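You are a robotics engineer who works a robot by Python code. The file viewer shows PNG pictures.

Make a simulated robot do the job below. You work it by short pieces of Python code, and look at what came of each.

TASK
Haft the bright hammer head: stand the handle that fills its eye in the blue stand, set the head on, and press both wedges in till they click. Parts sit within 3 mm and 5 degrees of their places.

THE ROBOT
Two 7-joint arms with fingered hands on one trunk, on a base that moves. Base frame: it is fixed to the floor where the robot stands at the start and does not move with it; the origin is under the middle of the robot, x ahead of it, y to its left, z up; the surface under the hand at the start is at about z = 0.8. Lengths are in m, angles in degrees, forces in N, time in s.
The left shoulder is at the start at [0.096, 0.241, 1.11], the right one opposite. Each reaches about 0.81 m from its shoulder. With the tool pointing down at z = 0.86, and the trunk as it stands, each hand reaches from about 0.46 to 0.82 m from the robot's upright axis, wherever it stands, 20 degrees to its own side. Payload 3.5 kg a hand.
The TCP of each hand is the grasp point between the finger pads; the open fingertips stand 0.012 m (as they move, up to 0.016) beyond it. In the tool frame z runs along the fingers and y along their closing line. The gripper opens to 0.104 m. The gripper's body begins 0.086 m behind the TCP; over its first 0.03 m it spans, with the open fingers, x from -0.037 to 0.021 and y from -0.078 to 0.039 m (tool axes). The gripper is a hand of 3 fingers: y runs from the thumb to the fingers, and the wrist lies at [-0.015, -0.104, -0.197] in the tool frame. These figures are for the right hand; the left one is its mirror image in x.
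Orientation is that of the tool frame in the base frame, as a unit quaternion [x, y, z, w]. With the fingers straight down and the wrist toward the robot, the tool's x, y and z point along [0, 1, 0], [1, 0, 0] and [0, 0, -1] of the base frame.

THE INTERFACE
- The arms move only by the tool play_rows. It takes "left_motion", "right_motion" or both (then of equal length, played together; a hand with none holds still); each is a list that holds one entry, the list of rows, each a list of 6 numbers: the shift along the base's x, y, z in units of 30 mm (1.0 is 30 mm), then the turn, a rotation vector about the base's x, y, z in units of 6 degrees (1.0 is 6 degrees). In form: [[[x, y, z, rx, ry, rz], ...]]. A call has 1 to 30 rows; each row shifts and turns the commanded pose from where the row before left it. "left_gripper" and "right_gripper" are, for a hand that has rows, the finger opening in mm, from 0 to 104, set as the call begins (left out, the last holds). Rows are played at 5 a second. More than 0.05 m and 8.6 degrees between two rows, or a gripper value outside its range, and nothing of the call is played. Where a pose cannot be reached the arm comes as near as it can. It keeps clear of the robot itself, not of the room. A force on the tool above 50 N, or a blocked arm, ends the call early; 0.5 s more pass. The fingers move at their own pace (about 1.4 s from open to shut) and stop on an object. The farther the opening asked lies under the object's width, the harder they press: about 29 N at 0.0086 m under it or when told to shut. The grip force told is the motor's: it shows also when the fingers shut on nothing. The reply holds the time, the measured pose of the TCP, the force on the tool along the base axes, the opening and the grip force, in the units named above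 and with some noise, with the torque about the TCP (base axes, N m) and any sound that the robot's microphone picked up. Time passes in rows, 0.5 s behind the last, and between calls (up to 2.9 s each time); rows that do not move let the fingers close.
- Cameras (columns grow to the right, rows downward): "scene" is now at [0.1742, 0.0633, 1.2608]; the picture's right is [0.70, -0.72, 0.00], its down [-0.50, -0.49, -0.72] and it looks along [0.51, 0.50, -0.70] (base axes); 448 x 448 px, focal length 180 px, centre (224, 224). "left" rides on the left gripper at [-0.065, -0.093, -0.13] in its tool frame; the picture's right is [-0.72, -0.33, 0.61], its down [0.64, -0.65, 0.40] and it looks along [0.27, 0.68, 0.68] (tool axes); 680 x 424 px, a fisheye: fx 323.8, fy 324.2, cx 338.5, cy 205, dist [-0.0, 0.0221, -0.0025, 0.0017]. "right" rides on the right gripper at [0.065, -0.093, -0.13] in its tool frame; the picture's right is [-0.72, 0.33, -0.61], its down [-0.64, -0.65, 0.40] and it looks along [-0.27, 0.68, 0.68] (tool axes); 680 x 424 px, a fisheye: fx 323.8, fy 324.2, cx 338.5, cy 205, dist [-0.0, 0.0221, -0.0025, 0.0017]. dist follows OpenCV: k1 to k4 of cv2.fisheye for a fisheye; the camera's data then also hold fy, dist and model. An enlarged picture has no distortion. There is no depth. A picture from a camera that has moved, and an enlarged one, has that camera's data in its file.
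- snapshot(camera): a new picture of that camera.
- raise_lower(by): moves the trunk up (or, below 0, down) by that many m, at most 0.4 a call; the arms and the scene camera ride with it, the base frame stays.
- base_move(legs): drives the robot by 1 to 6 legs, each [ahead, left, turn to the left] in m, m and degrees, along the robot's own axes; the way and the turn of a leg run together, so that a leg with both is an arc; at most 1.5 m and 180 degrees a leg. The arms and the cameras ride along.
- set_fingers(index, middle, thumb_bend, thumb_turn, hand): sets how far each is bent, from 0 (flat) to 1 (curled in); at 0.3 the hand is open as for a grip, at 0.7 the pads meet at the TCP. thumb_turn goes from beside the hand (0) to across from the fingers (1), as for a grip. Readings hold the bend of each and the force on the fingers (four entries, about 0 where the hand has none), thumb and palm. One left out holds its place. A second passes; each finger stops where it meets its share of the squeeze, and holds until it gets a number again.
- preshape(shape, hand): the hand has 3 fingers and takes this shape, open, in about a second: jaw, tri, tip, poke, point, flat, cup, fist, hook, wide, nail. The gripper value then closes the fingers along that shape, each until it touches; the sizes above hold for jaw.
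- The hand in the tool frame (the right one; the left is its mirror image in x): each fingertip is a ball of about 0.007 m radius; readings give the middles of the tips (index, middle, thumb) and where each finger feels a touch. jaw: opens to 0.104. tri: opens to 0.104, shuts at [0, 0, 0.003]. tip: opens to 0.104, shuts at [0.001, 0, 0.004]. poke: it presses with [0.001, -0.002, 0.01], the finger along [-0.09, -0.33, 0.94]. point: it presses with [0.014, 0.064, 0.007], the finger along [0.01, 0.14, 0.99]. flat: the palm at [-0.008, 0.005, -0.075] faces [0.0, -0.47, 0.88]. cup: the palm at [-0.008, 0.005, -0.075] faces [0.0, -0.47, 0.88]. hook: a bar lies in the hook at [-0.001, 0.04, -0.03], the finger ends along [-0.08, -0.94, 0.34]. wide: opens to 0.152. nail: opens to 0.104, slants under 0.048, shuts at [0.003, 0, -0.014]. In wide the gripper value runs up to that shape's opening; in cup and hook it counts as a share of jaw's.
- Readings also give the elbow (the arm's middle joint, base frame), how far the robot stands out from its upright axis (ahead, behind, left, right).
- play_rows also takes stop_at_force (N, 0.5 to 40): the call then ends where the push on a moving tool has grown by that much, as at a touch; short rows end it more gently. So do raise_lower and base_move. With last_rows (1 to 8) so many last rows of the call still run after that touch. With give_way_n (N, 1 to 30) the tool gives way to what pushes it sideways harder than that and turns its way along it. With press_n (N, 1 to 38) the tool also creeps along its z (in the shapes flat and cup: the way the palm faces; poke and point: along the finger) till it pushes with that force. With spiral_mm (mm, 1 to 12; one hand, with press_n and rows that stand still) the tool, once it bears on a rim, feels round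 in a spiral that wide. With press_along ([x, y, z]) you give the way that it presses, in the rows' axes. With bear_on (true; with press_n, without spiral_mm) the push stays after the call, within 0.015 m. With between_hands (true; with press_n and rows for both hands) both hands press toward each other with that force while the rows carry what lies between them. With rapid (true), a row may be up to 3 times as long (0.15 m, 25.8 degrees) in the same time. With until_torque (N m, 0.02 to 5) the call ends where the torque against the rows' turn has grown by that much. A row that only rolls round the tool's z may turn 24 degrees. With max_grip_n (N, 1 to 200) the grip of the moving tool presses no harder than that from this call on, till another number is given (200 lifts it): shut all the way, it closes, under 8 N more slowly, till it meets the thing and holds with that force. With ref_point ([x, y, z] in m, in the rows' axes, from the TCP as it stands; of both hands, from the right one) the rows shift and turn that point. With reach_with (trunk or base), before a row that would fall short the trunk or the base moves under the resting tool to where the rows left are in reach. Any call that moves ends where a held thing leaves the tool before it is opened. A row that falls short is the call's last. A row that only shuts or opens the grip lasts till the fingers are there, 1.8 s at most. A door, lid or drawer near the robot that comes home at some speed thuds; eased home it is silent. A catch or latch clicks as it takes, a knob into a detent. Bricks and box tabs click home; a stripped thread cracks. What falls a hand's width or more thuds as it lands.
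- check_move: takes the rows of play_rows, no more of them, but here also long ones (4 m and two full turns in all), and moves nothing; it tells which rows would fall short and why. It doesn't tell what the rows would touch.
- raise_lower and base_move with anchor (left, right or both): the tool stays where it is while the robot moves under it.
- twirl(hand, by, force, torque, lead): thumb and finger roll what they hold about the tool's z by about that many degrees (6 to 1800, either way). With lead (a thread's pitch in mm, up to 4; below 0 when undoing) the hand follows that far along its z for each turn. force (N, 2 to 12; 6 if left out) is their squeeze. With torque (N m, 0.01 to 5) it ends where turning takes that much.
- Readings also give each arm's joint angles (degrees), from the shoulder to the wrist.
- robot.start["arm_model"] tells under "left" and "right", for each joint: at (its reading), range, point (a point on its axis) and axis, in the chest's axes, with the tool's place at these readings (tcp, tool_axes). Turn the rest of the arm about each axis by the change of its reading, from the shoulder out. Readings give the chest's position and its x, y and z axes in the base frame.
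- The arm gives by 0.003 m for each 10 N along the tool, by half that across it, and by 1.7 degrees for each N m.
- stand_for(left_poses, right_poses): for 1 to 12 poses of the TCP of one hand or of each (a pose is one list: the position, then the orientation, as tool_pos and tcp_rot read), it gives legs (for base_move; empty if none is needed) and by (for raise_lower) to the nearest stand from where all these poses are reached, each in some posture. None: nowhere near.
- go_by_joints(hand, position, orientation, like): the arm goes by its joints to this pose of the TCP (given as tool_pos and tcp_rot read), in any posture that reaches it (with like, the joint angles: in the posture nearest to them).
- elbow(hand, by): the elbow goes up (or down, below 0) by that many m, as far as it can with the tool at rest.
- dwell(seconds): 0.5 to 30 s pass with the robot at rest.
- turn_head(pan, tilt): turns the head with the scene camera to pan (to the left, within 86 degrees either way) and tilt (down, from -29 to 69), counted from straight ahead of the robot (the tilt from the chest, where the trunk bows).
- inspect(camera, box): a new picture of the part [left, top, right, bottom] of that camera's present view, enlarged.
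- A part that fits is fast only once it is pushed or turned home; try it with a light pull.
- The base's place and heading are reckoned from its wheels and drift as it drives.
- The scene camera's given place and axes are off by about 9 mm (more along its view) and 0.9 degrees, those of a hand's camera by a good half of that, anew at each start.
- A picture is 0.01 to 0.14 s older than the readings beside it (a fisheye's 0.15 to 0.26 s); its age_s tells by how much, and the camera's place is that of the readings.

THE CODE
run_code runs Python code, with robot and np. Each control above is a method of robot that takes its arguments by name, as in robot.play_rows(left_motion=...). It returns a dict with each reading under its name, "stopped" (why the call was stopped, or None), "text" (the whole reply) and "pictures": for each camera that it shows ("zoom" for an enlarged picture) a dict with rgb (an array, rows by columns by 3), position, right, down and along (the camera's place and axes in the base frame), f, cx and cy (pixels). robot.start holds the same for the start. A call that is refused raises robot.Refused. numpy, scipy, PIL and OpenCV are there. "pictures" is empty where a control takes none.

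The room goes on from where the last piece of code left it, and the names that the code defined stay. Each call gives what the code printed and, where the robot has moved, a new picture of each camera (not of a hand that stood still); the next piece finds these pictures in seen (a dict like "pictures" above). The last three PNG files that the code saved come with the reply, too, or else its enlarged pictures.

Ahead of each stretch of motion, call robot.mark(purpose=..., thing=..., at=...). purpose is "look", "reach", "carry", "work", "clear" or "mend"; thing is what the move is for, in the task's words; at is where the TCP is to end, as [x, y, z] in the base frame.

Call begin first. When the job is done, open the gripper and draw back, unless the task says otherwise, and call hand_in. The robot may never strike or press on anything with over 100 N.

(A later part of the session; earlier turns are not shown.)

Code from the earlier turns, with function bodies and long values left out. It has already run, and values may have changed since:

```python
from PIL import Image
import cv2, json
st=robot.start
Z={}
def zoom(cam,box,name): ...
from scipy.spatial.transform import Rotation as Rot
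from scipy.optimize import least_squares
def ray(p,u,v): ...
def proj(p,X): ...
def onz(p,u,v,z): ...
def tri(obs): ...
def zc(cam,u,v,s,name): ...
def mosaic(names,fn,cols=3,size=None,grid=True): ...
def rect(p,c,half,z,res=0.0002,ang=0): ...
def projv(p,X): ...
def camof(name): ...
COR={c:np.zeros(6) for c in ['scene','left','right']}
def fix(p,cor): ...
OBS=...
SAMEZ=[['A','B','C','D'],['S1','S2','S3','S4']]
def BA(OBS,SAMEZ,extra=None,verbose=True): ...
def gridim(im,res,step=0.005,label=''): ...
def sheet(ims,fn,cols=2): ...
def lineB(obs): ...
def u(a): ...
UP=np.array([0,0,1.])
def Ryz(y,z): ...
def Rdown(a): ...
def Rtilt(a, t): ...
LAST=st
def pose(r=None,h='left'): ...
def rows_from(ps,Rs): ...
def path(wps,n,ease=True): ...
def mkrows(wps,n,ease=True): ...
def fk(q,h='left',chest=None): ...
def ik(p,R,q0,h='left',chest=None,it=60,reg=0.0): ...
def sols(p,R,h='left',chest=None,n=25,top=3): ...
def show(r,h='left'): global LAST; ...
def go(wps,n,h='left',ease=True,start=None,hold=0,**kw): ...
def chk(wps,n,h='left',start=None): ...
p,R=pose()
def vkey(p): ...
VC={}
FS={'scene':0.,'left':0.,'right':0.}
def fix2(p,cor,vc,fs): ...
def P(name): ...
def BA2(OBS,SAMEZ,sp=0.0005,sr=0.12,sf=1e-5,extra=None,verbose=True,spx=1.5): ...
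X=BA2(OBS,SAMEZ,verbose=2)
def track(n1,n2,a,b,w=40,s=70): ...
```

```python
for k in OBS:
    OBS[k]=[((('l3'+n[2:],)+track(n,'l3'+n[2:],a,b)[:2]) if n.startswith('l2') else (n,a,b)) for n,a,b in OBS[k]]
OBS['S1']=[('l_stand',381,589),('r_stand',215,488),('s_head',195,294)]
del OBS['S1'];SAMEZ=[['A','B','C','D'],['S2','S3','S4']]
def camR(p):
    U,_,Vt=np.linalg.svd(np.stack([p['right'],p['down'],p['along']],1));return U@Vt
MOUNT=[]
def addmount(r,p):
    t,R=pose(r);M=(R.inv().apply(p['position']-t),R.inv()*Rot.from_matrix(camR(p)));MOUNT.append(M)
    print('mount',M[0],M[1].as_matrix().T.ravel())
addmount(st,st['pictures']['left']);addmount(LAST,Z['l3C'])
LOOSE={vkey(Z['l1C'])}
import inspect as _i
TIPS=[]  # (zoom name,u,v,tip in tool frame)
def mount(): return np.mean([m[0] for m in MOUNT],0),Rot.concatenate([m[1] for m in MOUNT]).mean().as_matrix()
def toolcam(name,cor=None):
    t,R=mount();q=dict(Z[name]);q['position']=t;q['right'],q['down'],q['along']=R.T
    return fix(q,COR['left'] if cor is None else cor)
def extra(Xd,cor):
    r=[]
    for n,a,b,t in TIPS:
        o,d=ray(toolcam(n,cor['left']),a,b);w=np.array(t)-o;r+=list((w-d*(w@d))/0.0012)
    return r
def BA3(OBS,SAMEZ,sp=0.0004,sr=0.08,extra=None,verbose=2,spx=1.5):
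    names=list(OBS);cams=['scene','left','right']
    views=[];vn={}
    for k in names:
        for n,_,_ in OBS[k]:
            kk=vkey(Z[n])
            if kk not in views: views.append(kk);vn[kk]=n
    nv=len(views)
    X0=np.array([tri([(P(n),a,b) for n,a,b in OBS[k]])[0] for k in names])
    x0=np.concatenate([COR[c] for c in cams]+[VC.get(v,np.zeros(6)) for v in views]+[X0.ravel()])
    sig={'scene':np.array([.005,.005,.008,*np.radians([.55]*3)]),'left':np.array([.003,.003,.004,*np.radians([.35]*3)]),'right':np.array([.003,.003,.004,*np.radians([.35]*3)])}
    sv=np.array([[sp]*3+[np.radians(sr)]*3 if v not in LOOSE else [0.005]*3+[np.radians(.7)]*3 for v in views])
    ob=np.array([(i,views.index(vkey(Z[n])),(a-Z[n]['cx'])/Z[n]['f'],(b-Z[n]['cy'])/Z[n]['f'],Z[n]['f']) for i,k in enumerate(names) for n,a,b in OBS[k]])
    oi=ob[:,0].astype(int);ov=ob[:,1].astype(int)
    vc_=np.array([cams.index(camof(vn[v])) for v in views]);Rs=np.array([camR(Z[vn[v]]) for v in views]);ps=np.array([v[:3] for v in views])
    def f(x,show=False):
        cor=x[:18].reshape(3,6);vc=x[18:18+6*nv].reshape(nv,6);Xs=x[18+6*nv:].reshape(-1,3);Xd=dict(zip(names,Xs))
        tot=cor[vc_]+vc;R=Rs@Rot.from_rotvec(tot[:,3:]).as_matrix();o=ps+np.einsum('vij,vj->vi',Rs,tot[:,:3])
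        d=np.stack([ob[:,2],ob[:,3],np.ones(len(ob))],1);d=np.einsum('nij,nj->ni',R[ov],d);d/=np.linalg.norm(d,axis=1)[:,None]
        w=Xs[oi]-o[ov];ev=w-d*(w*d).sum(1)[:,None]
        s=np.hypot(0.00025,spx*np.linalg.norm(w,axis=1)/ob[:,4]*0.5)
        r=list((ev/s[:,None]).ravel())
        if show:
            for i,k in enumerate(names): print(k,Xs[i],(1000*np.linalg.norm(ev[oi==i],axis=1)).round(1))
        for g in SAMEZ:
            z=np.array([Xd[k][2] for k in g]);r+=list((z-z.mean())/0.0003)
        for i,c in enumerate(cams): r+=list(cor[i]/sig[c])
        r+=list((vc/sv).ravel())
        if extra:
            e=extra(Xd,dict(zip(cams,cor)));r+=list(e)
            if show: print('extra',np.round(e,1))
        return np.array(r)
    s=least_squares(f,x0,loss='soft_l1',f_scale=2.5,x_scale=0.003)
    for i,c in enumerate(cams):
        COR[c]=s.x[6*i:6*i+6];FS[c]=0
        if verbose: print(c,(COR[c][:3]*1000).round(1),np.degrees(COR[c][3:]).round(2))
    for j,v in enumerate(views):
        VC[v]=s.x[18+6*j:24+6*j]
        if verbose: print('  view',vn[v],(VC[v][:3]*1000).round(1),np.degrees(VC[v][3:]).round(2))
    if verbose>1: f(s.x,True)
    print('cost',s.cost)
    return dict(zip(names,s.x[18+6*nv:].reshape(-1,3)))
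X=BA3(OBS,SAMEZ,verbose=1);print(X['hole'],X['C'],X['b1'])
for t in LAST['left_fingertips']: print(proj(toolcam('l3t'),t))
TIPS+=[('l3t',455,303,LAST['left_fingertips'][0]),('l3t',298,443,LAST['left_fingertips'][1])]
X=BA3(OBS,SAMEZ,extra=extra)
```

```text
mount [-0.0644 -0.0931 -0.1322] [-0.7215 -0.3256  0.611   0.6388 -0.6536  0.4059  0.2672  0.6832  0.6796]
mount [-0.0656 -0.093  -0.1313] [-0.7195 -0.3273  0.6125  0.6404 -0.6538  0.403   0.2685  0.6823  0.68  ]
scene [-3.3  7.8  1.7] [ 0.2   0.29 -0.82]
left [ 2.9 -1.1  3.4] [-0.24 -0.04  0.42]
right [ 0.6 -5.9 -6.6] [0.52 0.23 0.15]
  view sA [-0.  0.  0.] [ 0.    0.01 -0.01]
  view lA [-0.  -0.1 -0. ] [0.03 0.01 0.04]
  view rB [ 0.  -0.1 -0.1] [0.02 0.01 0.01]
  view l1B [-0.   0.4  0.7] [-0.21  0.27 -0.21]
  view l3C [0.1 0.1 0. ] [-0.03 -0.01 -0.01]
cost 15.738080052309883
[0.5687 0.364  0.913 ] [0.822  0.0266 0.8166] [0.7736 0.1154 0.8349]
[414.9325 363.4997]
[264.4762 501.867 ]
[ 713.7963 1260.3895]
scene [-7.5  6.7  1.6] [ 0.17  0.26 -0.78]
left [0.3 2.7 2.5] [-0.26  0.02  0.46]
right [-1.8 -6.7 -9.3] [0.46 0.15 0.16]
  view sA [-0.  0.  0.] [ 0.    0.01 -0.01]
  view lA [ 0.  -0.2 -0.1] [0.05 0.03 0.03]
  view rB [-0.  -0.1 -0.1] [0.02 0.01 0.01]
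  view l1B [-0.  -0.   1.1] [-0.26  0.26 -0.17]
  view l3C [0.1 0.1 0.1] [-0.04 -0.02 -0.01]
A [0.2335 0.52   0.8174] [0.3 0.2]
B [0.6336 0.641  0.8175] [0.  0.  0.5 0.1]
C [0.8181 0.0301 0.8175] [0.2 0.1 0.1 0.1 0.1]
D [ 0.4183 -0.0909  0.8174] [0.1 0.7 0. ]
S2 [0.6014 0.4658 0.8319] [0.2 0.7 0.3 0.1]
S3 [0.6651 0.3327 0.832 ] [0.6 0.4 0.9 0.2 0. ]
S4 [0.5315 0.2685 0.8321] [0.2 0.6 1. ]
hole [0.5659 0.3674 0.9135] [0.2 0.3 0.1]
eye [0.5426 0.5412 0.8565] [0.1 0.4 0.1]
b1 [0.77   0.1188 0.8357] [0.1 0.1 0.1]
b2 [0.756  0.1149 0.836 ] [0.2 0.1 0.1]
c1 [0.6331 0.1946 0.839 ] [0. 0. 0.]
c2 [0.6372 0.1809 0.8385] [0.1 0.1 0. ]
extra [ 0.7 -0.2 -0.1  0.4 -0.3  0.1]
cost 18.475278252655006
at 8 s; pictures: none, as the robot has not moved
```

```python
G1=np.array([0.727,0.2455,0.832])
robot.mark(purpose='reach',thing='brown handle',at=[float(a) for a in G1])
r=go([(G1,Rdown(16))],5,stop_at_force=5)
if not r['stopped']:
    r=show(robot.play_rows(left_motion=[[[0.]*6]*3],left_gripper=0))
print(r['text'])
```

```text
rows 5 max step mm 7.7 deg 0.1
stopped None
time_s 9.4
left_tool_pos [0.7274, 0.2442, 0.8323]
left_tcp_rot [0.603, 0.798, -0.002, 0.0]
left_contact_force [0.6, -0.4, 0.3]
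left_ft_torque [-0.02, 0.03, 0.01]
left_finger_gap 0.0546
left_grasp_force 0.0
left_finger forces [0.0, 0.1, 0.1, 0.1, 0.0, 0.0]
left_fingertips [[-0.0057, 0.0347, 0.0038], [0.0111, 0.0347, 0.0042], [0.0007, -0.0347, 0.0036]]
left_joint angles [89.5, 26.8, -81.5, 58.7, 49.4, -62.8, 55.5]
left_elbow [0.3711, 0.3502, 1.053]
chest position [0.0756, 0.0008, 1.1148]
stopped None
time_s 11.5
left_tool_pos [0.7274, 0.244, 0.8318]
left_tcp_rot [0.603, 0.798, -0.001, -0.001]
left_contact_force [-0.7, 0.7, -0.7]
left_ft_torque [-0.02, 0.02, -0.03]
left_finger_gap 0.0202
left_grasp_force 29.2
left_finger forces [18.1, 9.6, 0.0, 0.1, 27.8, 0.1]
left_fingertips [[-0.0041, 0.0175, 0.0043], [0.0119, 0.0171, 0.0032], [-0.0002, -0.0204, 0.0027]]
left_joint angles [89.5, 26.8, -81.6, 58.8, 49.2, -62.8, 55.7]
left_elbow [0.3711, 0.3502, 1.053]
chest position [0.0757, 0.0008, 1.1148]
time_s: 11.5
left_tool_pos: [0.7274, 0.244, 0.8318]
left_tcp_rot: [0.603, 0.798, -0.001, -0.001]
left_contact_force: [-0.7, 0.7, -0.7]
left_mean force: [0.06, 0.13, 0.0]
left_ft_torque: [-0.02, 0.02, -0.03]
left_finger_gap: 0.0202
left_grasp_force: 29.2
left_shape: jaw
left_bend: [0.63, 0.62, 0.6, 1.0]
left_finger forces: [18.1, 9.6, 0.0, 0.1, 27.8, 0.1]
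left_fingertips: [[-0.0041, 0.0175, 0.0043], [0.0119, 0.0171, 0.0032], [-0.0002, -0.0204, 0.0027]]
left_touch: [[-0.0039, 0.0127, 0.0038], [0.0119, 0.0131, 0.0044], [0.0004, -0.0159, 0.0029]]
left_joint angles: [89.5, 26.8, -81.6, 58.8, 49.2, -62.8, 55.7]
left_elbow: [0.3711, 0.3502, 1.053]
right_tool_pos: [0.4631, 0.0423, 1.1819]
right_tcp_rot: [0.707, 0.707, 0.0, -0.001]
right_contact_force: [0.5, -0.7, 1.4]
right_mean force: [-0.08, 0.13, 0.05]
right_ft_torque: [0.01, 0.0, 0.01]
right_finger_gap: 0.1036
right_grasp_force: 0.1
right_shape: jaw
right_bend: [0.3, 0.3, 0.3, 0.97]
right_finger forces: [0.0, 0.1, 0.0, 0.0, 0.0, 0.0]
right_fingertips: [[0.0058, 0.058, 0.0034], [-0.0112, 0.0587, 0.0034], [0.0003, -0.0597, 0.0012]]
right_joint angles: [126.6, 0.9, -63.3, 86.6, 74.4, -115.0, 79.3]
right_elbow: [0.3657, -0.2217, 1.2507]
left joints allow a turn about the tool's z of: [60.0, -40.0]
trunk travel left (down, up): [-0.208, 0.546]
robot x, y, heading: [-0.001, -0.0009, -0.3]
stands out: [0.78, 0.24, 0.419, 0.304]
chest position: [0.0757, 0.0008, 1.1148]
chest axes: [[0.9773, 0.0, -0.2119], [0.0, 1.0, 0.0], [0.2119, 0.0, 0.9773]]
head pan, tilt: [44.0, 44.3]
at 12 s; pictures: scene, left
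```

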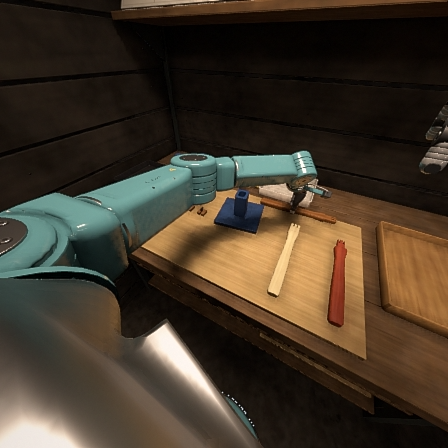

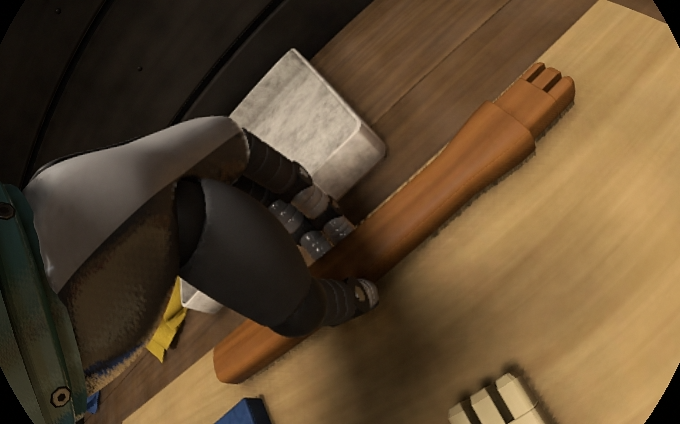

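```python
addmount(LAST,seen['left'])
for nm,(a,b,s) in {'l4br':(545,85,70),'l4butt':(232,360,70),'l4S3':(258,394,50),'l4cr':(485,389,70)}.items(): zc('left',a,b,s,nm)
mosaic(['l4br','l4butt','l4S3','l4cr'],'m1.png',2)
H=X['hole'].copy()
R90=Rtilt(25.5,90)
over=np.array([H[0],H[1],1.062])-R90.apply([0,-0.0015,0.003])
wpsC=[(G1+0.07*UP,Rdown(16)),(np.array([.68,.27,1.0]),Rtilt(19,35)),(np.array([.60,.34,1.068]),Rtilt(24,75)),(over,R90)]
chk(wpsC+[(over-0.105*UP,R90)],30)
```

```text
mount [-0.0635 -0.0922 -0.1316] [-0.7198 -0.326   0.6128  0.64   -0.6535  0.4041  0.2688  0.6831  0.6791]
every row is in reach
left fingertips at the last pose, as now bent (base frame): [[0.583, 0.375, 0.962], [0.583, 0.375, 0.946], [0.549, 0.36, 0.958]]
at 12 s; pictures: scene, m1.png
```

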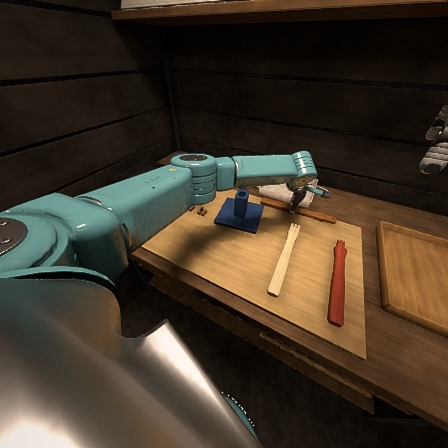

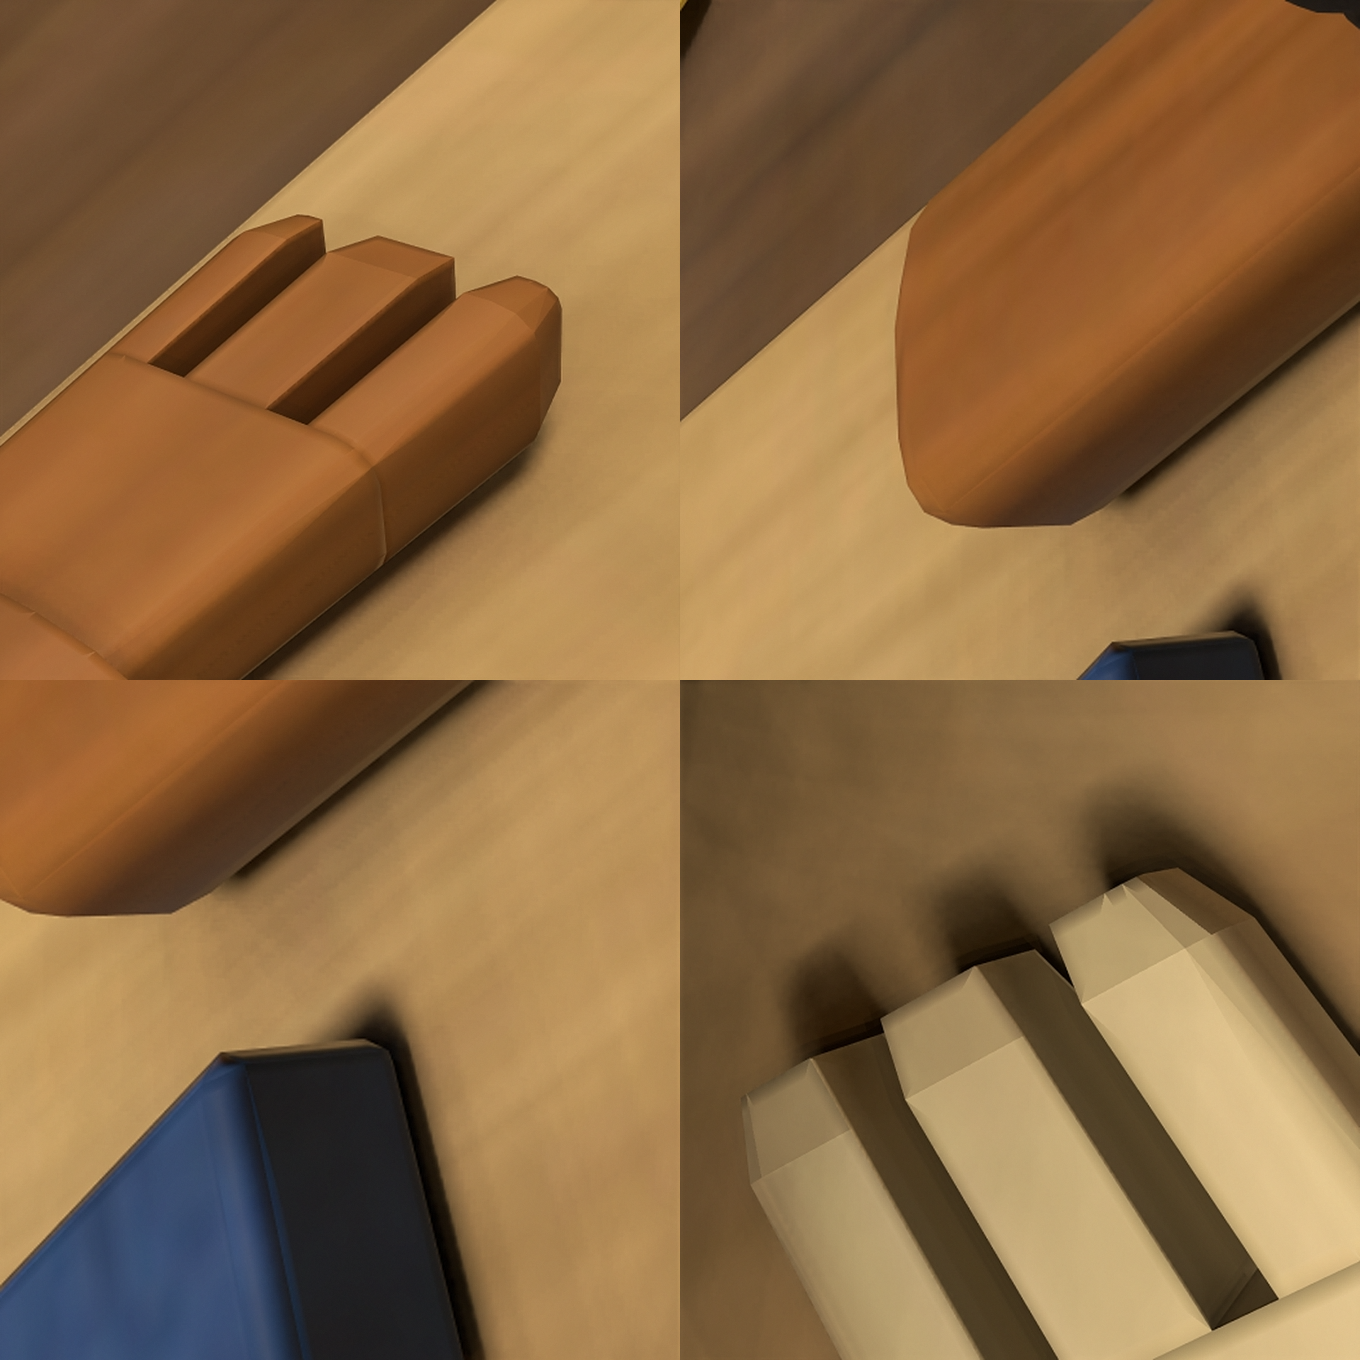

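```python
OBS['c1'].append(('l4cr',1058-680,679)) if False else None
OBS['c2'].append(('l4cr',1279-680,1299-680));OBS['S3'].append(('l4S3',221,373))
P4=pose()
robot.mark(purpose='carry',thing='brown handle',at=[float(H[0]),float(H[1]),0.957])
r=go(wpsC,26,hold=3)
print(r['left_touch'],r['left_mean force'])
```

```text
rows 26 max step mm 16.9 deg 5.0
stopped None
time_s 18.2
left_tool_pos [0.5652, 0.3703, 1.062]
left_tcp_rot [0.376, 0.598, -0.379, 0.597]
left_contact_force [0.2, 0.5, -0.8]
left_ft_torque [0.05, 0.01, 0.01]
left_finger_gap 0.0201
left_grasp_force 29.1
left_finger forces [17.9, 10.3, 0.0, 0.1, 28.2, 0.1]
left_fingertips [[-0.0041, 0.0175, 0.0043], [0.0119, 0.0171, 0.0032], [0.0025, -0.0201, 0.0025]]
left_joint angles [22.6, 39.2, 25.7, 105.5, 90.4, -52.4, 51.7]
left_elbow [0.1629, 0.4423, 0.8929]
chest position [0.0758, 0.0003, 1.114]
[[-0.003, 0.0132, 0.0046], [0.0123, 0.0131, 0.004], [0.002, -0.0163, 0.0032]] [0.13, -0.2, -1.04]
at 18 s; pictures: scene, left
```

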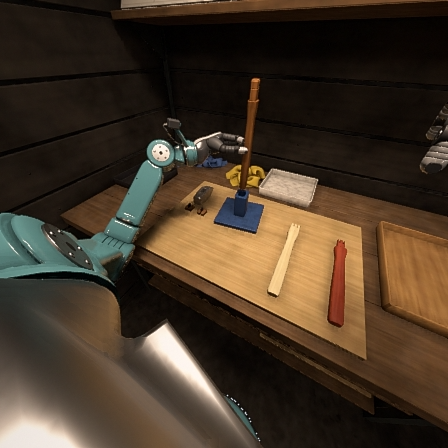

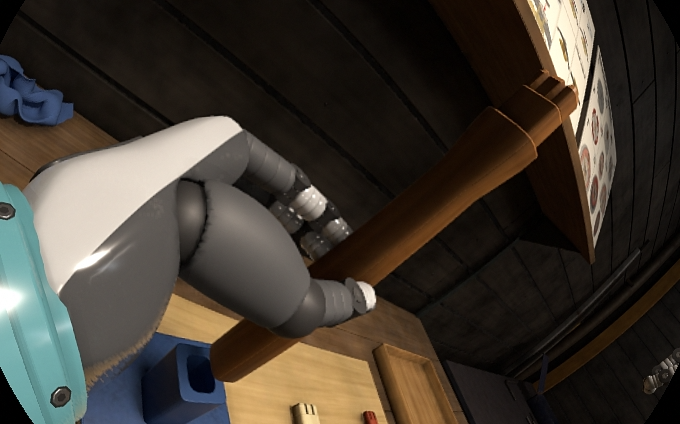

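```python
addmount(LAST,seen['left'])
for nm,(a,b,s) in {'l5br':(545,92,70),'l5butt':(212,370,90),'l5cr':(308,404,40),'l5C':(385,345,60)}.items(): zc('left',a,b,s,nm)
mosaic(['l5br','l5butt','l5cr','l5C'],'m1.png',2)
zc('scene',243,192,40,'s5butt');zc('scene',254,92,40,'s5top')
zc('right',80,105,60,'r5butt')
rs=robot.snapshot(camera='right')['pictures']['right'];Z['r5full']=rs
mosaic(['s5butt','s5top','r5butt','r5full'],'m2.png',2)
for k,n in [('hole','l5butt'),('c1','l5cr'),('c2','l5cr'),('C','l5C'),('hole','s5butt'),('hole','r5butt')]: print(k,n,proj(P(n),X[k]))
```

```text
mount [-0.0654 -0.093  -0.1319] [-0.7202 -0.3242  0.6134  0.6393 -0.6536  0.4052  0.2695  0.6839  0.6779]
hole l5butt [340.5477 318.4711]
c1 l5cr [357.3972 422.0548]
c2 l5cr [427.9504 430.9312]
C l5C [188.8381 465.8702]
hole s5butt [214.6135 245.0658]
hole r5butt [349.9657 431.2083]
at 18 s; pictures: m1.png, m2.png
```

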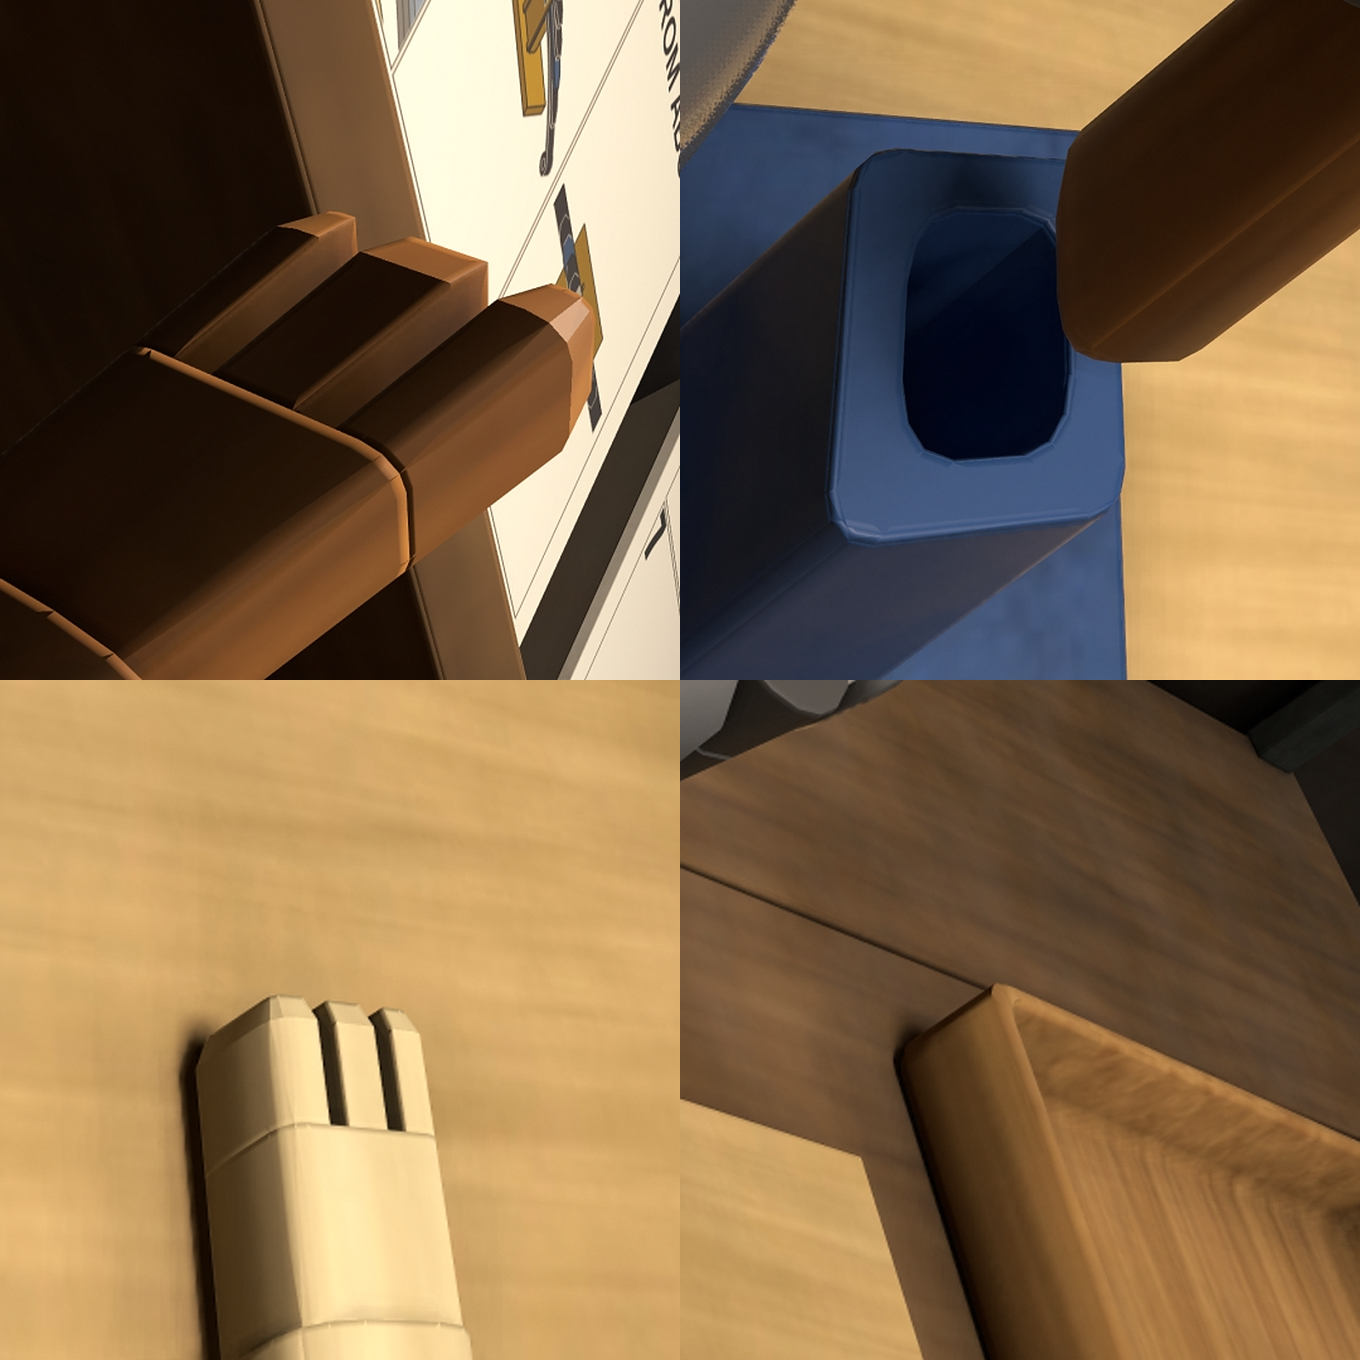

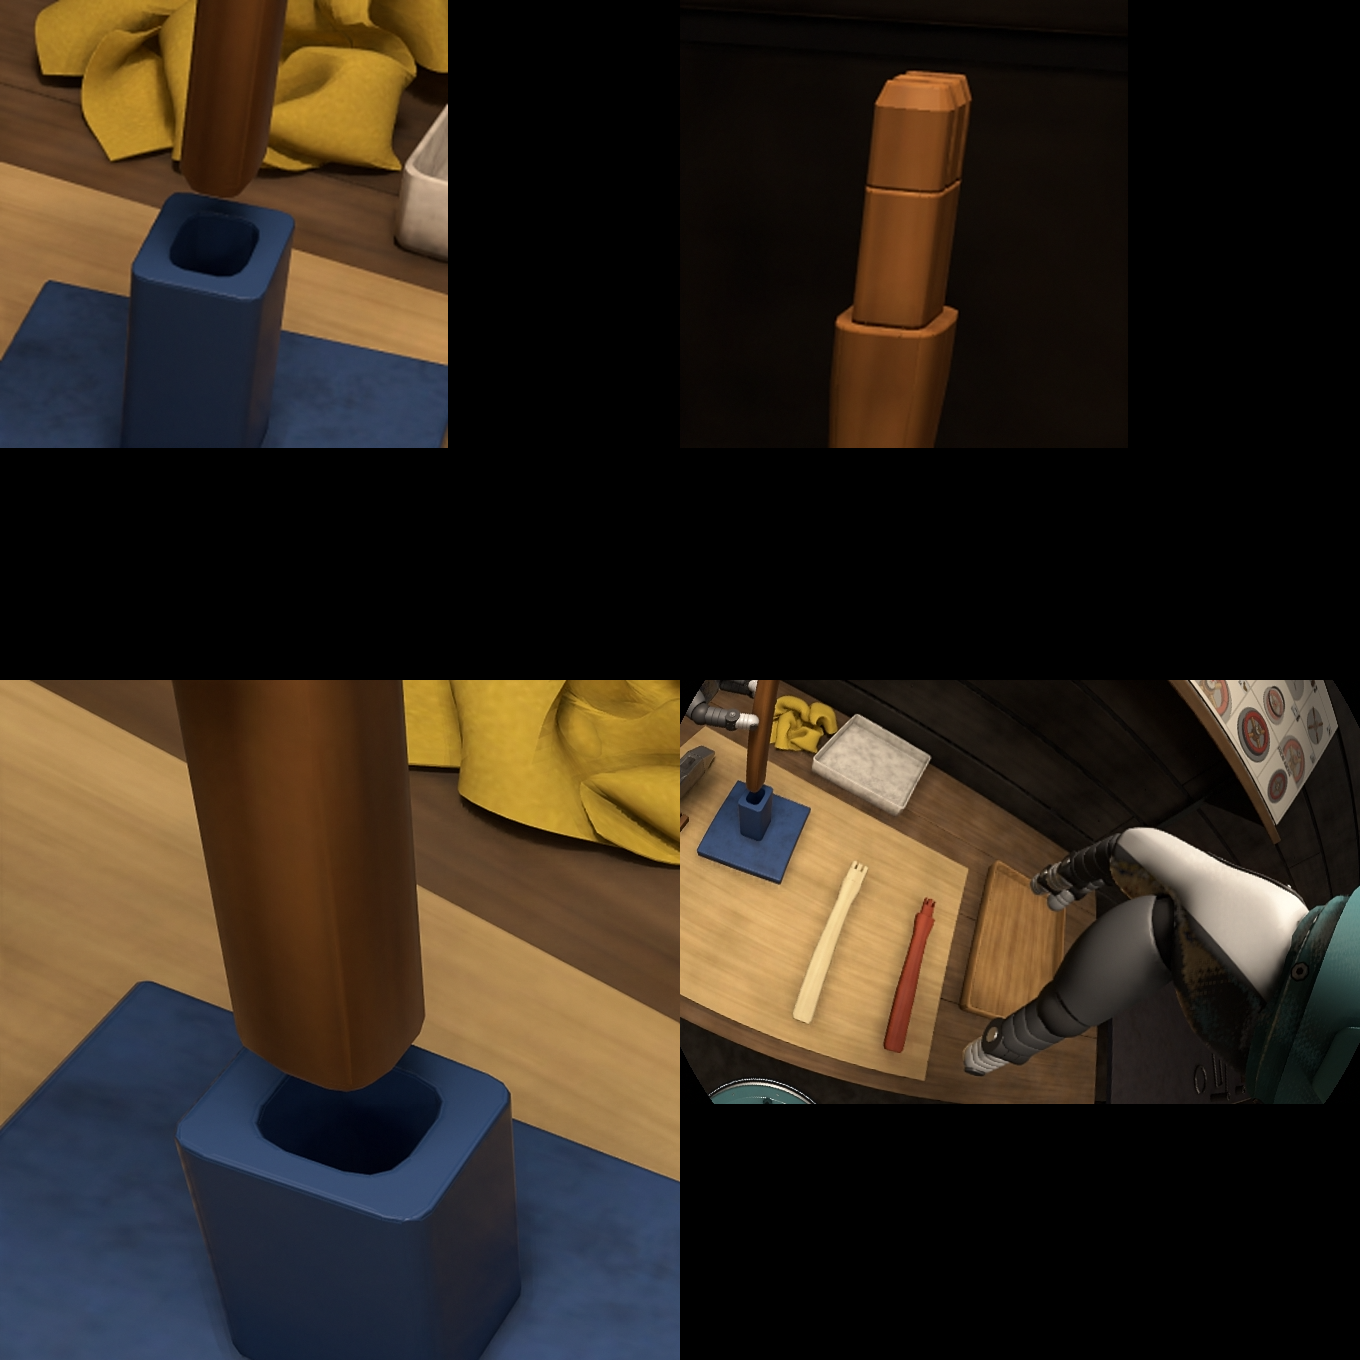

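```python
OBS['hole']+=[('l5butt',308,334),('s5butt',214,245),('r5butt',349,433)]
OBS['c1'].append(('l5cr',330,445));OBS['c2'].append(('l5cr',404,450));OBS['C'].append(('l5C',181,477))
OBS['S2']+=[('s5butt',47,282),('r5butt',143,301)]
X=BA3(OBS,SAMEZ,extra=None,verbose=1);print(X['hole'],X['C'])
for t in TIPS: print(proj(toolcam('l3t'),t[3]),t[1:3])
X=BA3(OBS,SAMEZ,extra=extra)
```

```text
scene [-6.2  8.7  5.3] [ 0.24  0.29 -0.78]
left [2.9 2.6 5.7] [-0.19 -0.15  0.5 ]
right [-3.5 -6.5 -5.9] [0.49 0.19 0.2 ]
  view sA [-0.  0. -0.] [ 0.01 -0.01 -0.02]
  view lA [-0.  -0.  -0.1] [0.01 0.05 0.02]
  view rB [-0.1 -0.  -0.1] [ 0.02 -0.01  0.01]
  view l1B [-0.8  0.1  1.1] [-0.25  0.37 -0.19]
  view l3C [-0.4  0.   0.1] [-0.   -0.05 -0.01]
  view l5C [-0.  -0.1  0.3] [ 0.02 -0.06  0.06]
  view s5butt [0. 0. 0.] [-0.    0.02  0.  ]
  view r5butt [ 0.  -0.1  0. ] [0.   0.02 0.  ]
  view l4S3 [ 0.6  0.1 -0.2] [-0.03  0.05 -0.05]
cost 25.17085298890188
[0.5681 0.3676 0.9101] [0.8201 0.0304 0.8145]
[425.4259 317.0141] (455, 303)
[273.1066 458.6375] (298, 443)
scene [-7.3  7.9  5.8] [ 0.24  0.3  -0.77]
left [1.7 3.2 6. ] [-0.19 -0.11  0.51]
right [-4.5 -7.2 -6.5] [0.49 0.19 0.21]
  view sA [-0.  0. -0.] [ 0.01 -0.01 -0.02]
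  view lA [ 0.  -0.  -0.1] [-0.    0.05  0.02]
  view rB [-0.1 -0.  -0.1] [ 0.02 -0.01  0.01]
  view l1B [-0.7  0.1  1.2] [-0.26  0.36 -0.19]
  view l3C [-0.4  0.1  0.1] [-0.01 -0.04 -0.  ]
  view l5C [-0.  -0.3  0.4] [ 0.07 -0.03  0.06]
  view s5butt [0. 0. 0.] [-0.    0.02  0.  ]
  view r5butt [ 0. -0.  0.] [0.   0.02 0.  ]
  view l4S3 [ 0.7  0.1 -0.3] [-0.04  0.05 -0.05]
A [0.2356 0.5211 0.8147] [0.2 0.1]
B [0.6357 0.6424 0.8148] [0.1 0.1 0.3 0.1]
C [0.8197 0.0316 0.8147] [0.2 0.1 0.1 0.  0.1 0.2]
D [ 0.4199 -0.089   0.8147] [0.1 1.  0. ]
S2 [0.6033 0.4672 0.8292] [0.3 0.8 0.3 0.2 0.1 0.2]
S3 [0.667  0.3341 0.8293] [0.5 0.2 1.  0.3 0.  0.1]
S4 [0.5332 0.2699 0.8294] [0.1 0.5 1. ]
hole [0.5676 0.3686 0.9106] [0.1 0.4 0.2 0.1 0.1 0.2]
eye [0.5445 0.5423 0.8539] [0.1 0.3 0.1]
b1 [0.7716 0.1202 0.8328] [0.1 0.1 0.2]
b2 [0.7577 0.1163 0.8331] [0.1 0.1 0.1]
c1 [0.6349 0.1961 0.8355] [0.  0.2 0.  0.2]
c2 [0.639  0.1824 0.8354] [0.1 0.2 0.1 0.2 0. ]
extra [ 0.9  0.  -0.4  0.8 -0.2 -0.3]
cost 26.895614342311468
at 18 s; pictures: none, as the robot has not moved
```

```python
def supel(a,b,n=3.2,k=48):
    t=np.linspace(0,2*np.pi,k,endpoint=False);c,s=np.cos(t),np.sin(t)
    return np.stack([a*np.sign(c)*np.abs(c)**(2/n),b*np.sign(s)*np.abs(s)**(2/n)],1)
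def rrect(a,b,r,k=6):
    pts=[]
    for i,(sx,sy) in enumerate([(1,1),(-1,1),(-1,-1),(1,-1)]):
        for t in np.linspace(0,np.pi/2,k)+i*np.pi/2: pts.append([sx*(a-r)+r*np.cos(t),sy*(b-r)+r*np.sin(t)])
    return np.array(pts)
EDG=[('s5butt',(194,0),(181,173),'b'),('s5butt',(282,0),(264,162),'b'),('r5butt',(173,0),(238,360),'b'),('r5butt',(402,0),(425,335),'b'),
('l5butt',(398,135),(563,0),'b'),('l5butt',(500,360),(679,226),'b'),
('s5top',(196,105),(174,315),'t'),('s5top',(291,97),(266,305),'t'),('l5br',(0,455),(280,227),'t'),('l5br',(268,680),(565,452),'t')]
PTS=[('l5br',(172,358),(0.0073,0.007,0.260)),('l5br',(335,428),(-0.0073,0.007,0.260)),('s5top',(243,76),(0,0,0.275))]
def hpose(x): return x[:3],Rot.from_rotvec(x[3:6])*Rot.from_euler('z',25.5,degrees=True)
def fh(x):
    o,R=hpose(x);r=[]
    sec={'b':supel(x[6],x[7]),'t':rrect(0.0125,0.007,0.003)}
    for n,a,b,k in EDG:
        cam=P(n)
        for pt in (a,b):
            c,d=ray(cam,*pt);c=R.inv().apply(c-o);d=R.inv().apply(d)
            nn=np.array([-d[1],d[0]]);nn/=np.linalg.norm(nn);dist=abs(c[:2]@nn)
            r.append((dist-(sec[k]@nn).max())/0.0003)
    for n,pt,Xl in PTS:
        c,d=ray(P(n),*pt);w=o+R.apply(Xl)-c;r+=list((w-d*(w@d))/0.0005)
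    r+=[(x[6]-0.015)/0.0005,(x[7]-0.011)/0.0005,x[5]/0.05]
    return np.array(r)
s=least_squares(fh,[.5676,.3686,.937,0,0,0,.015,.011],x_scale=0.003);x=s.x
o,Rh=hpose(x);print(s.fun.round(1));print('butt',o,'rot',np.degrees(x[3:6]),'sec',x[6:])
print('butt - hole',(o-X['hole'])@u(25.5),(o-X['hole'])@u(115.5))
def draw(n,curves,col=(0,255,0),scale=1,im=None):
    cam=P(n);im=(cv2.resize(Z[n]['rgb'],None,fx=scale,fy=scale,interpolation=cv2.INTER_CUBIC) if im is None else im).copy()
    for c in curves:
        uv=(projv(cam,c)+0.5)*scale-0.5
        cv2.polylines(im,[np.round(uv*8).astype(np.int32)],True,col,1,cv2.LINE_AA,3)
    return im
def ring(o,R,xy,z): return o+R.apply(np.c_[xy,np.full(len(xy),z)])
Rs_=Rot.from_euler('z',25.5,degrees=True)
cur=[ring(o,Rh,supel(x[6],x[7]),0.005),ring(o,Rh,rrect(.0125,.007,.003),0.26),ring(X['hole'],Rs_,supel(.0158,.0118),0),ring(X['hole'],Rs_,rrect(.0238,.0198,.006),0)]
sheet([draw('l5butt',cur),draw('r5butt',cur),draw('l5br',cur),draw('s5butt',cur,scale=1.5)],'m1.png')
```

```text
[ 3.2 -1.4 -4.6 -0.7 -1.  -0.   2.6  2.5  0.1 -1.2 -0.1  0.4  0.  -0.6 -0.2  1.9  2.4  1.   2.1  1.8 -0.4 -1.  -0.2 -0.1 -0.3 -0.2  1.  -1.3  0.4  0.7 -0.6
 -0.6]
butt [0.5656 0.3668 0.9327] rot [ 0.7663  0.7922 -1.8566] sec [0.0153 0.0107]
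butt - hole -0.002557650882976607 -0.0006923702576208398
at 18 s; pictures: m1.png
```

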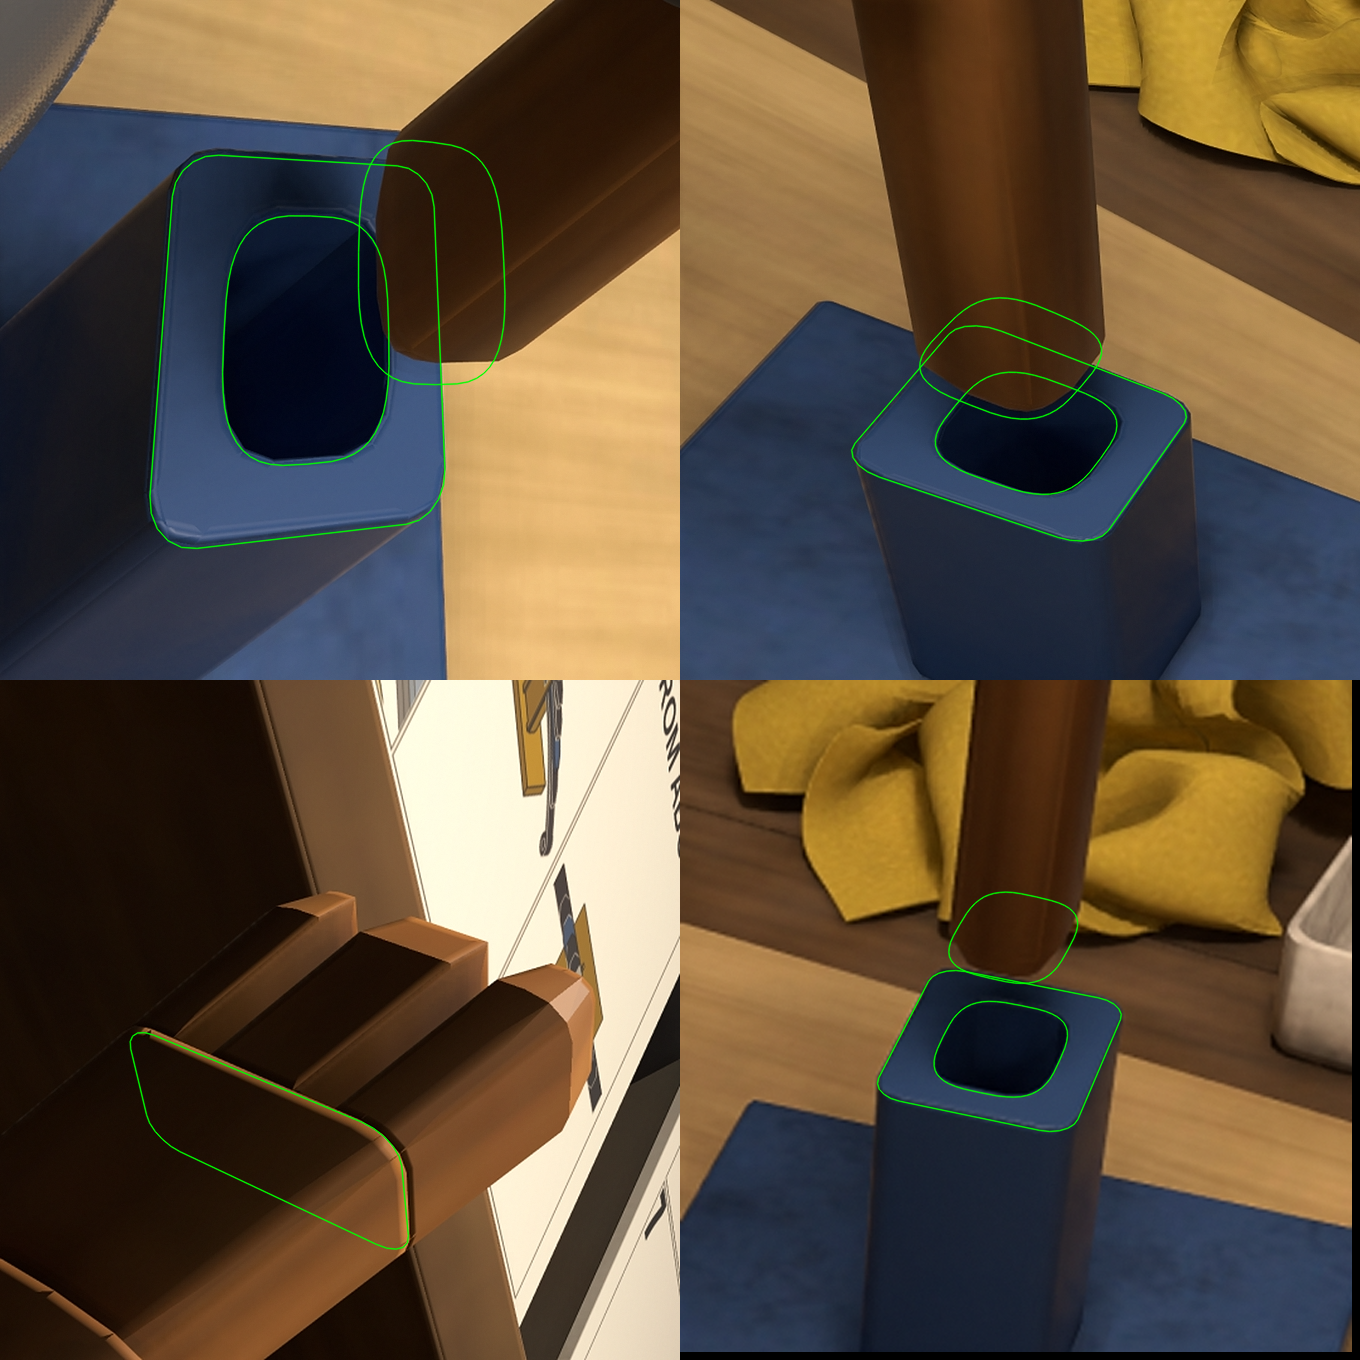

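```python
def vrect(n,c,z0,z1,half=0.03,res=0.0002):
    cam=P(n);d=np.array(c)[:2]-cam['position'][:2];d/=np.linalg.norm(d);e=np.array([d[1],-d[0],0])
    s=np.arange(-half,half,res);zz=np.arange(z1,z0,-res);S,ZZ=np.meshgrid(s,zz)
    Xw=np.array([c[0],c[1],0])+S[...,None]*e+ZZ[...,None]*UP
    uv=projv(cam,Xw.reshape(-1,3)).reshape(*S.shape,2).astype(np.float32)
    im=cv2.remap(cam['rgb'],uv[...,0],uv[...,1],cv2.INTER_CUBIC)
    im=(255*(im/255.)**0.6).astype(np.uint8)
    ov=im.copy()
    for k in range(-int(half/0.005),int(half/0.005)+1):
        q=int(round((half+k*0.005)/res));cv2.line(ov,(q,0),(q,im.shape[0]),(0,255,255) if k==0 else (0,255,0),1)
    for zt in np.arange(np.ceil(z0*100)/100,z1,0.01):
        q=int(round((z1-zt)/res));cv2.line(ov,(0,q),(12,q),(255,255,255),1);cv2.putText(im,'%.2f'%zt,(14,q+4),0,0.35,(255,255,255),1)
    print(n,'heading',np.degrees(np.arctan2(d[1],d[0])).round(1))
    return cv2.addWeighted(im,0.7,ov,0.3,0)
zoom('scene',[180,72,320,212],'s5all');zoom('left',[170,0,594,424],'l5all');zoom('right',[20,0,150,130],'r5all')
H=X['hole']+0.0005*u(25.5)
sheet([vrect(n,H,0.89,1.22) for n in ['s5all','r5all','l5all']],'m1.png',3)
```

```text
s5all {'position': array([0.1741, 0.0634, 1.2609]), 'right': array([ 0.6952, -0.7189,  0.0001]), 'down': array([-0.5016, -0.4851, -0.7163]), 'along': array([ 0.5149,  0.4979, -0.6978]), 'f': 576.7, 'cx': 140.8, 'cy': 486.4, 'age_s': 0.038, 'rgb': (448, 448, 3)}
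l5all {'position': array([0.4248, 0.4497, 1.1277]), 'right': array([-0.0269, -0.6911,  0.7223]), 'down': array([-0.4185, -0.6484, -0.636 ]), 'along': array([ 0.9078, -0.3193, -0.2718]), 'f': 339.5, 'cx': 248.4, 'cy': 323.8, 'age_s': 0.247, 'rgb': (680, 680, 3)}
r5all {'position': array([0.3693, 0.1043, 1.3125]), 'right': array([ 0.326 , -0.7188,  0.614 ]), 'down': array([-0.6533, -0.6407, -0.4034]), 'along': array([ 0.6833, -0.2695, -0.6785]), 'f': 362.0, 'cx': 776.3, 'cy': 776.3, 'age_s': 0.204, 'rgb': (680, 680, 3)}
s5all heading 37.0
r5all heading 51.9
l5all heading -28.7
at 18 s; pictures: l5all.png, r5all.png, m1.png
```

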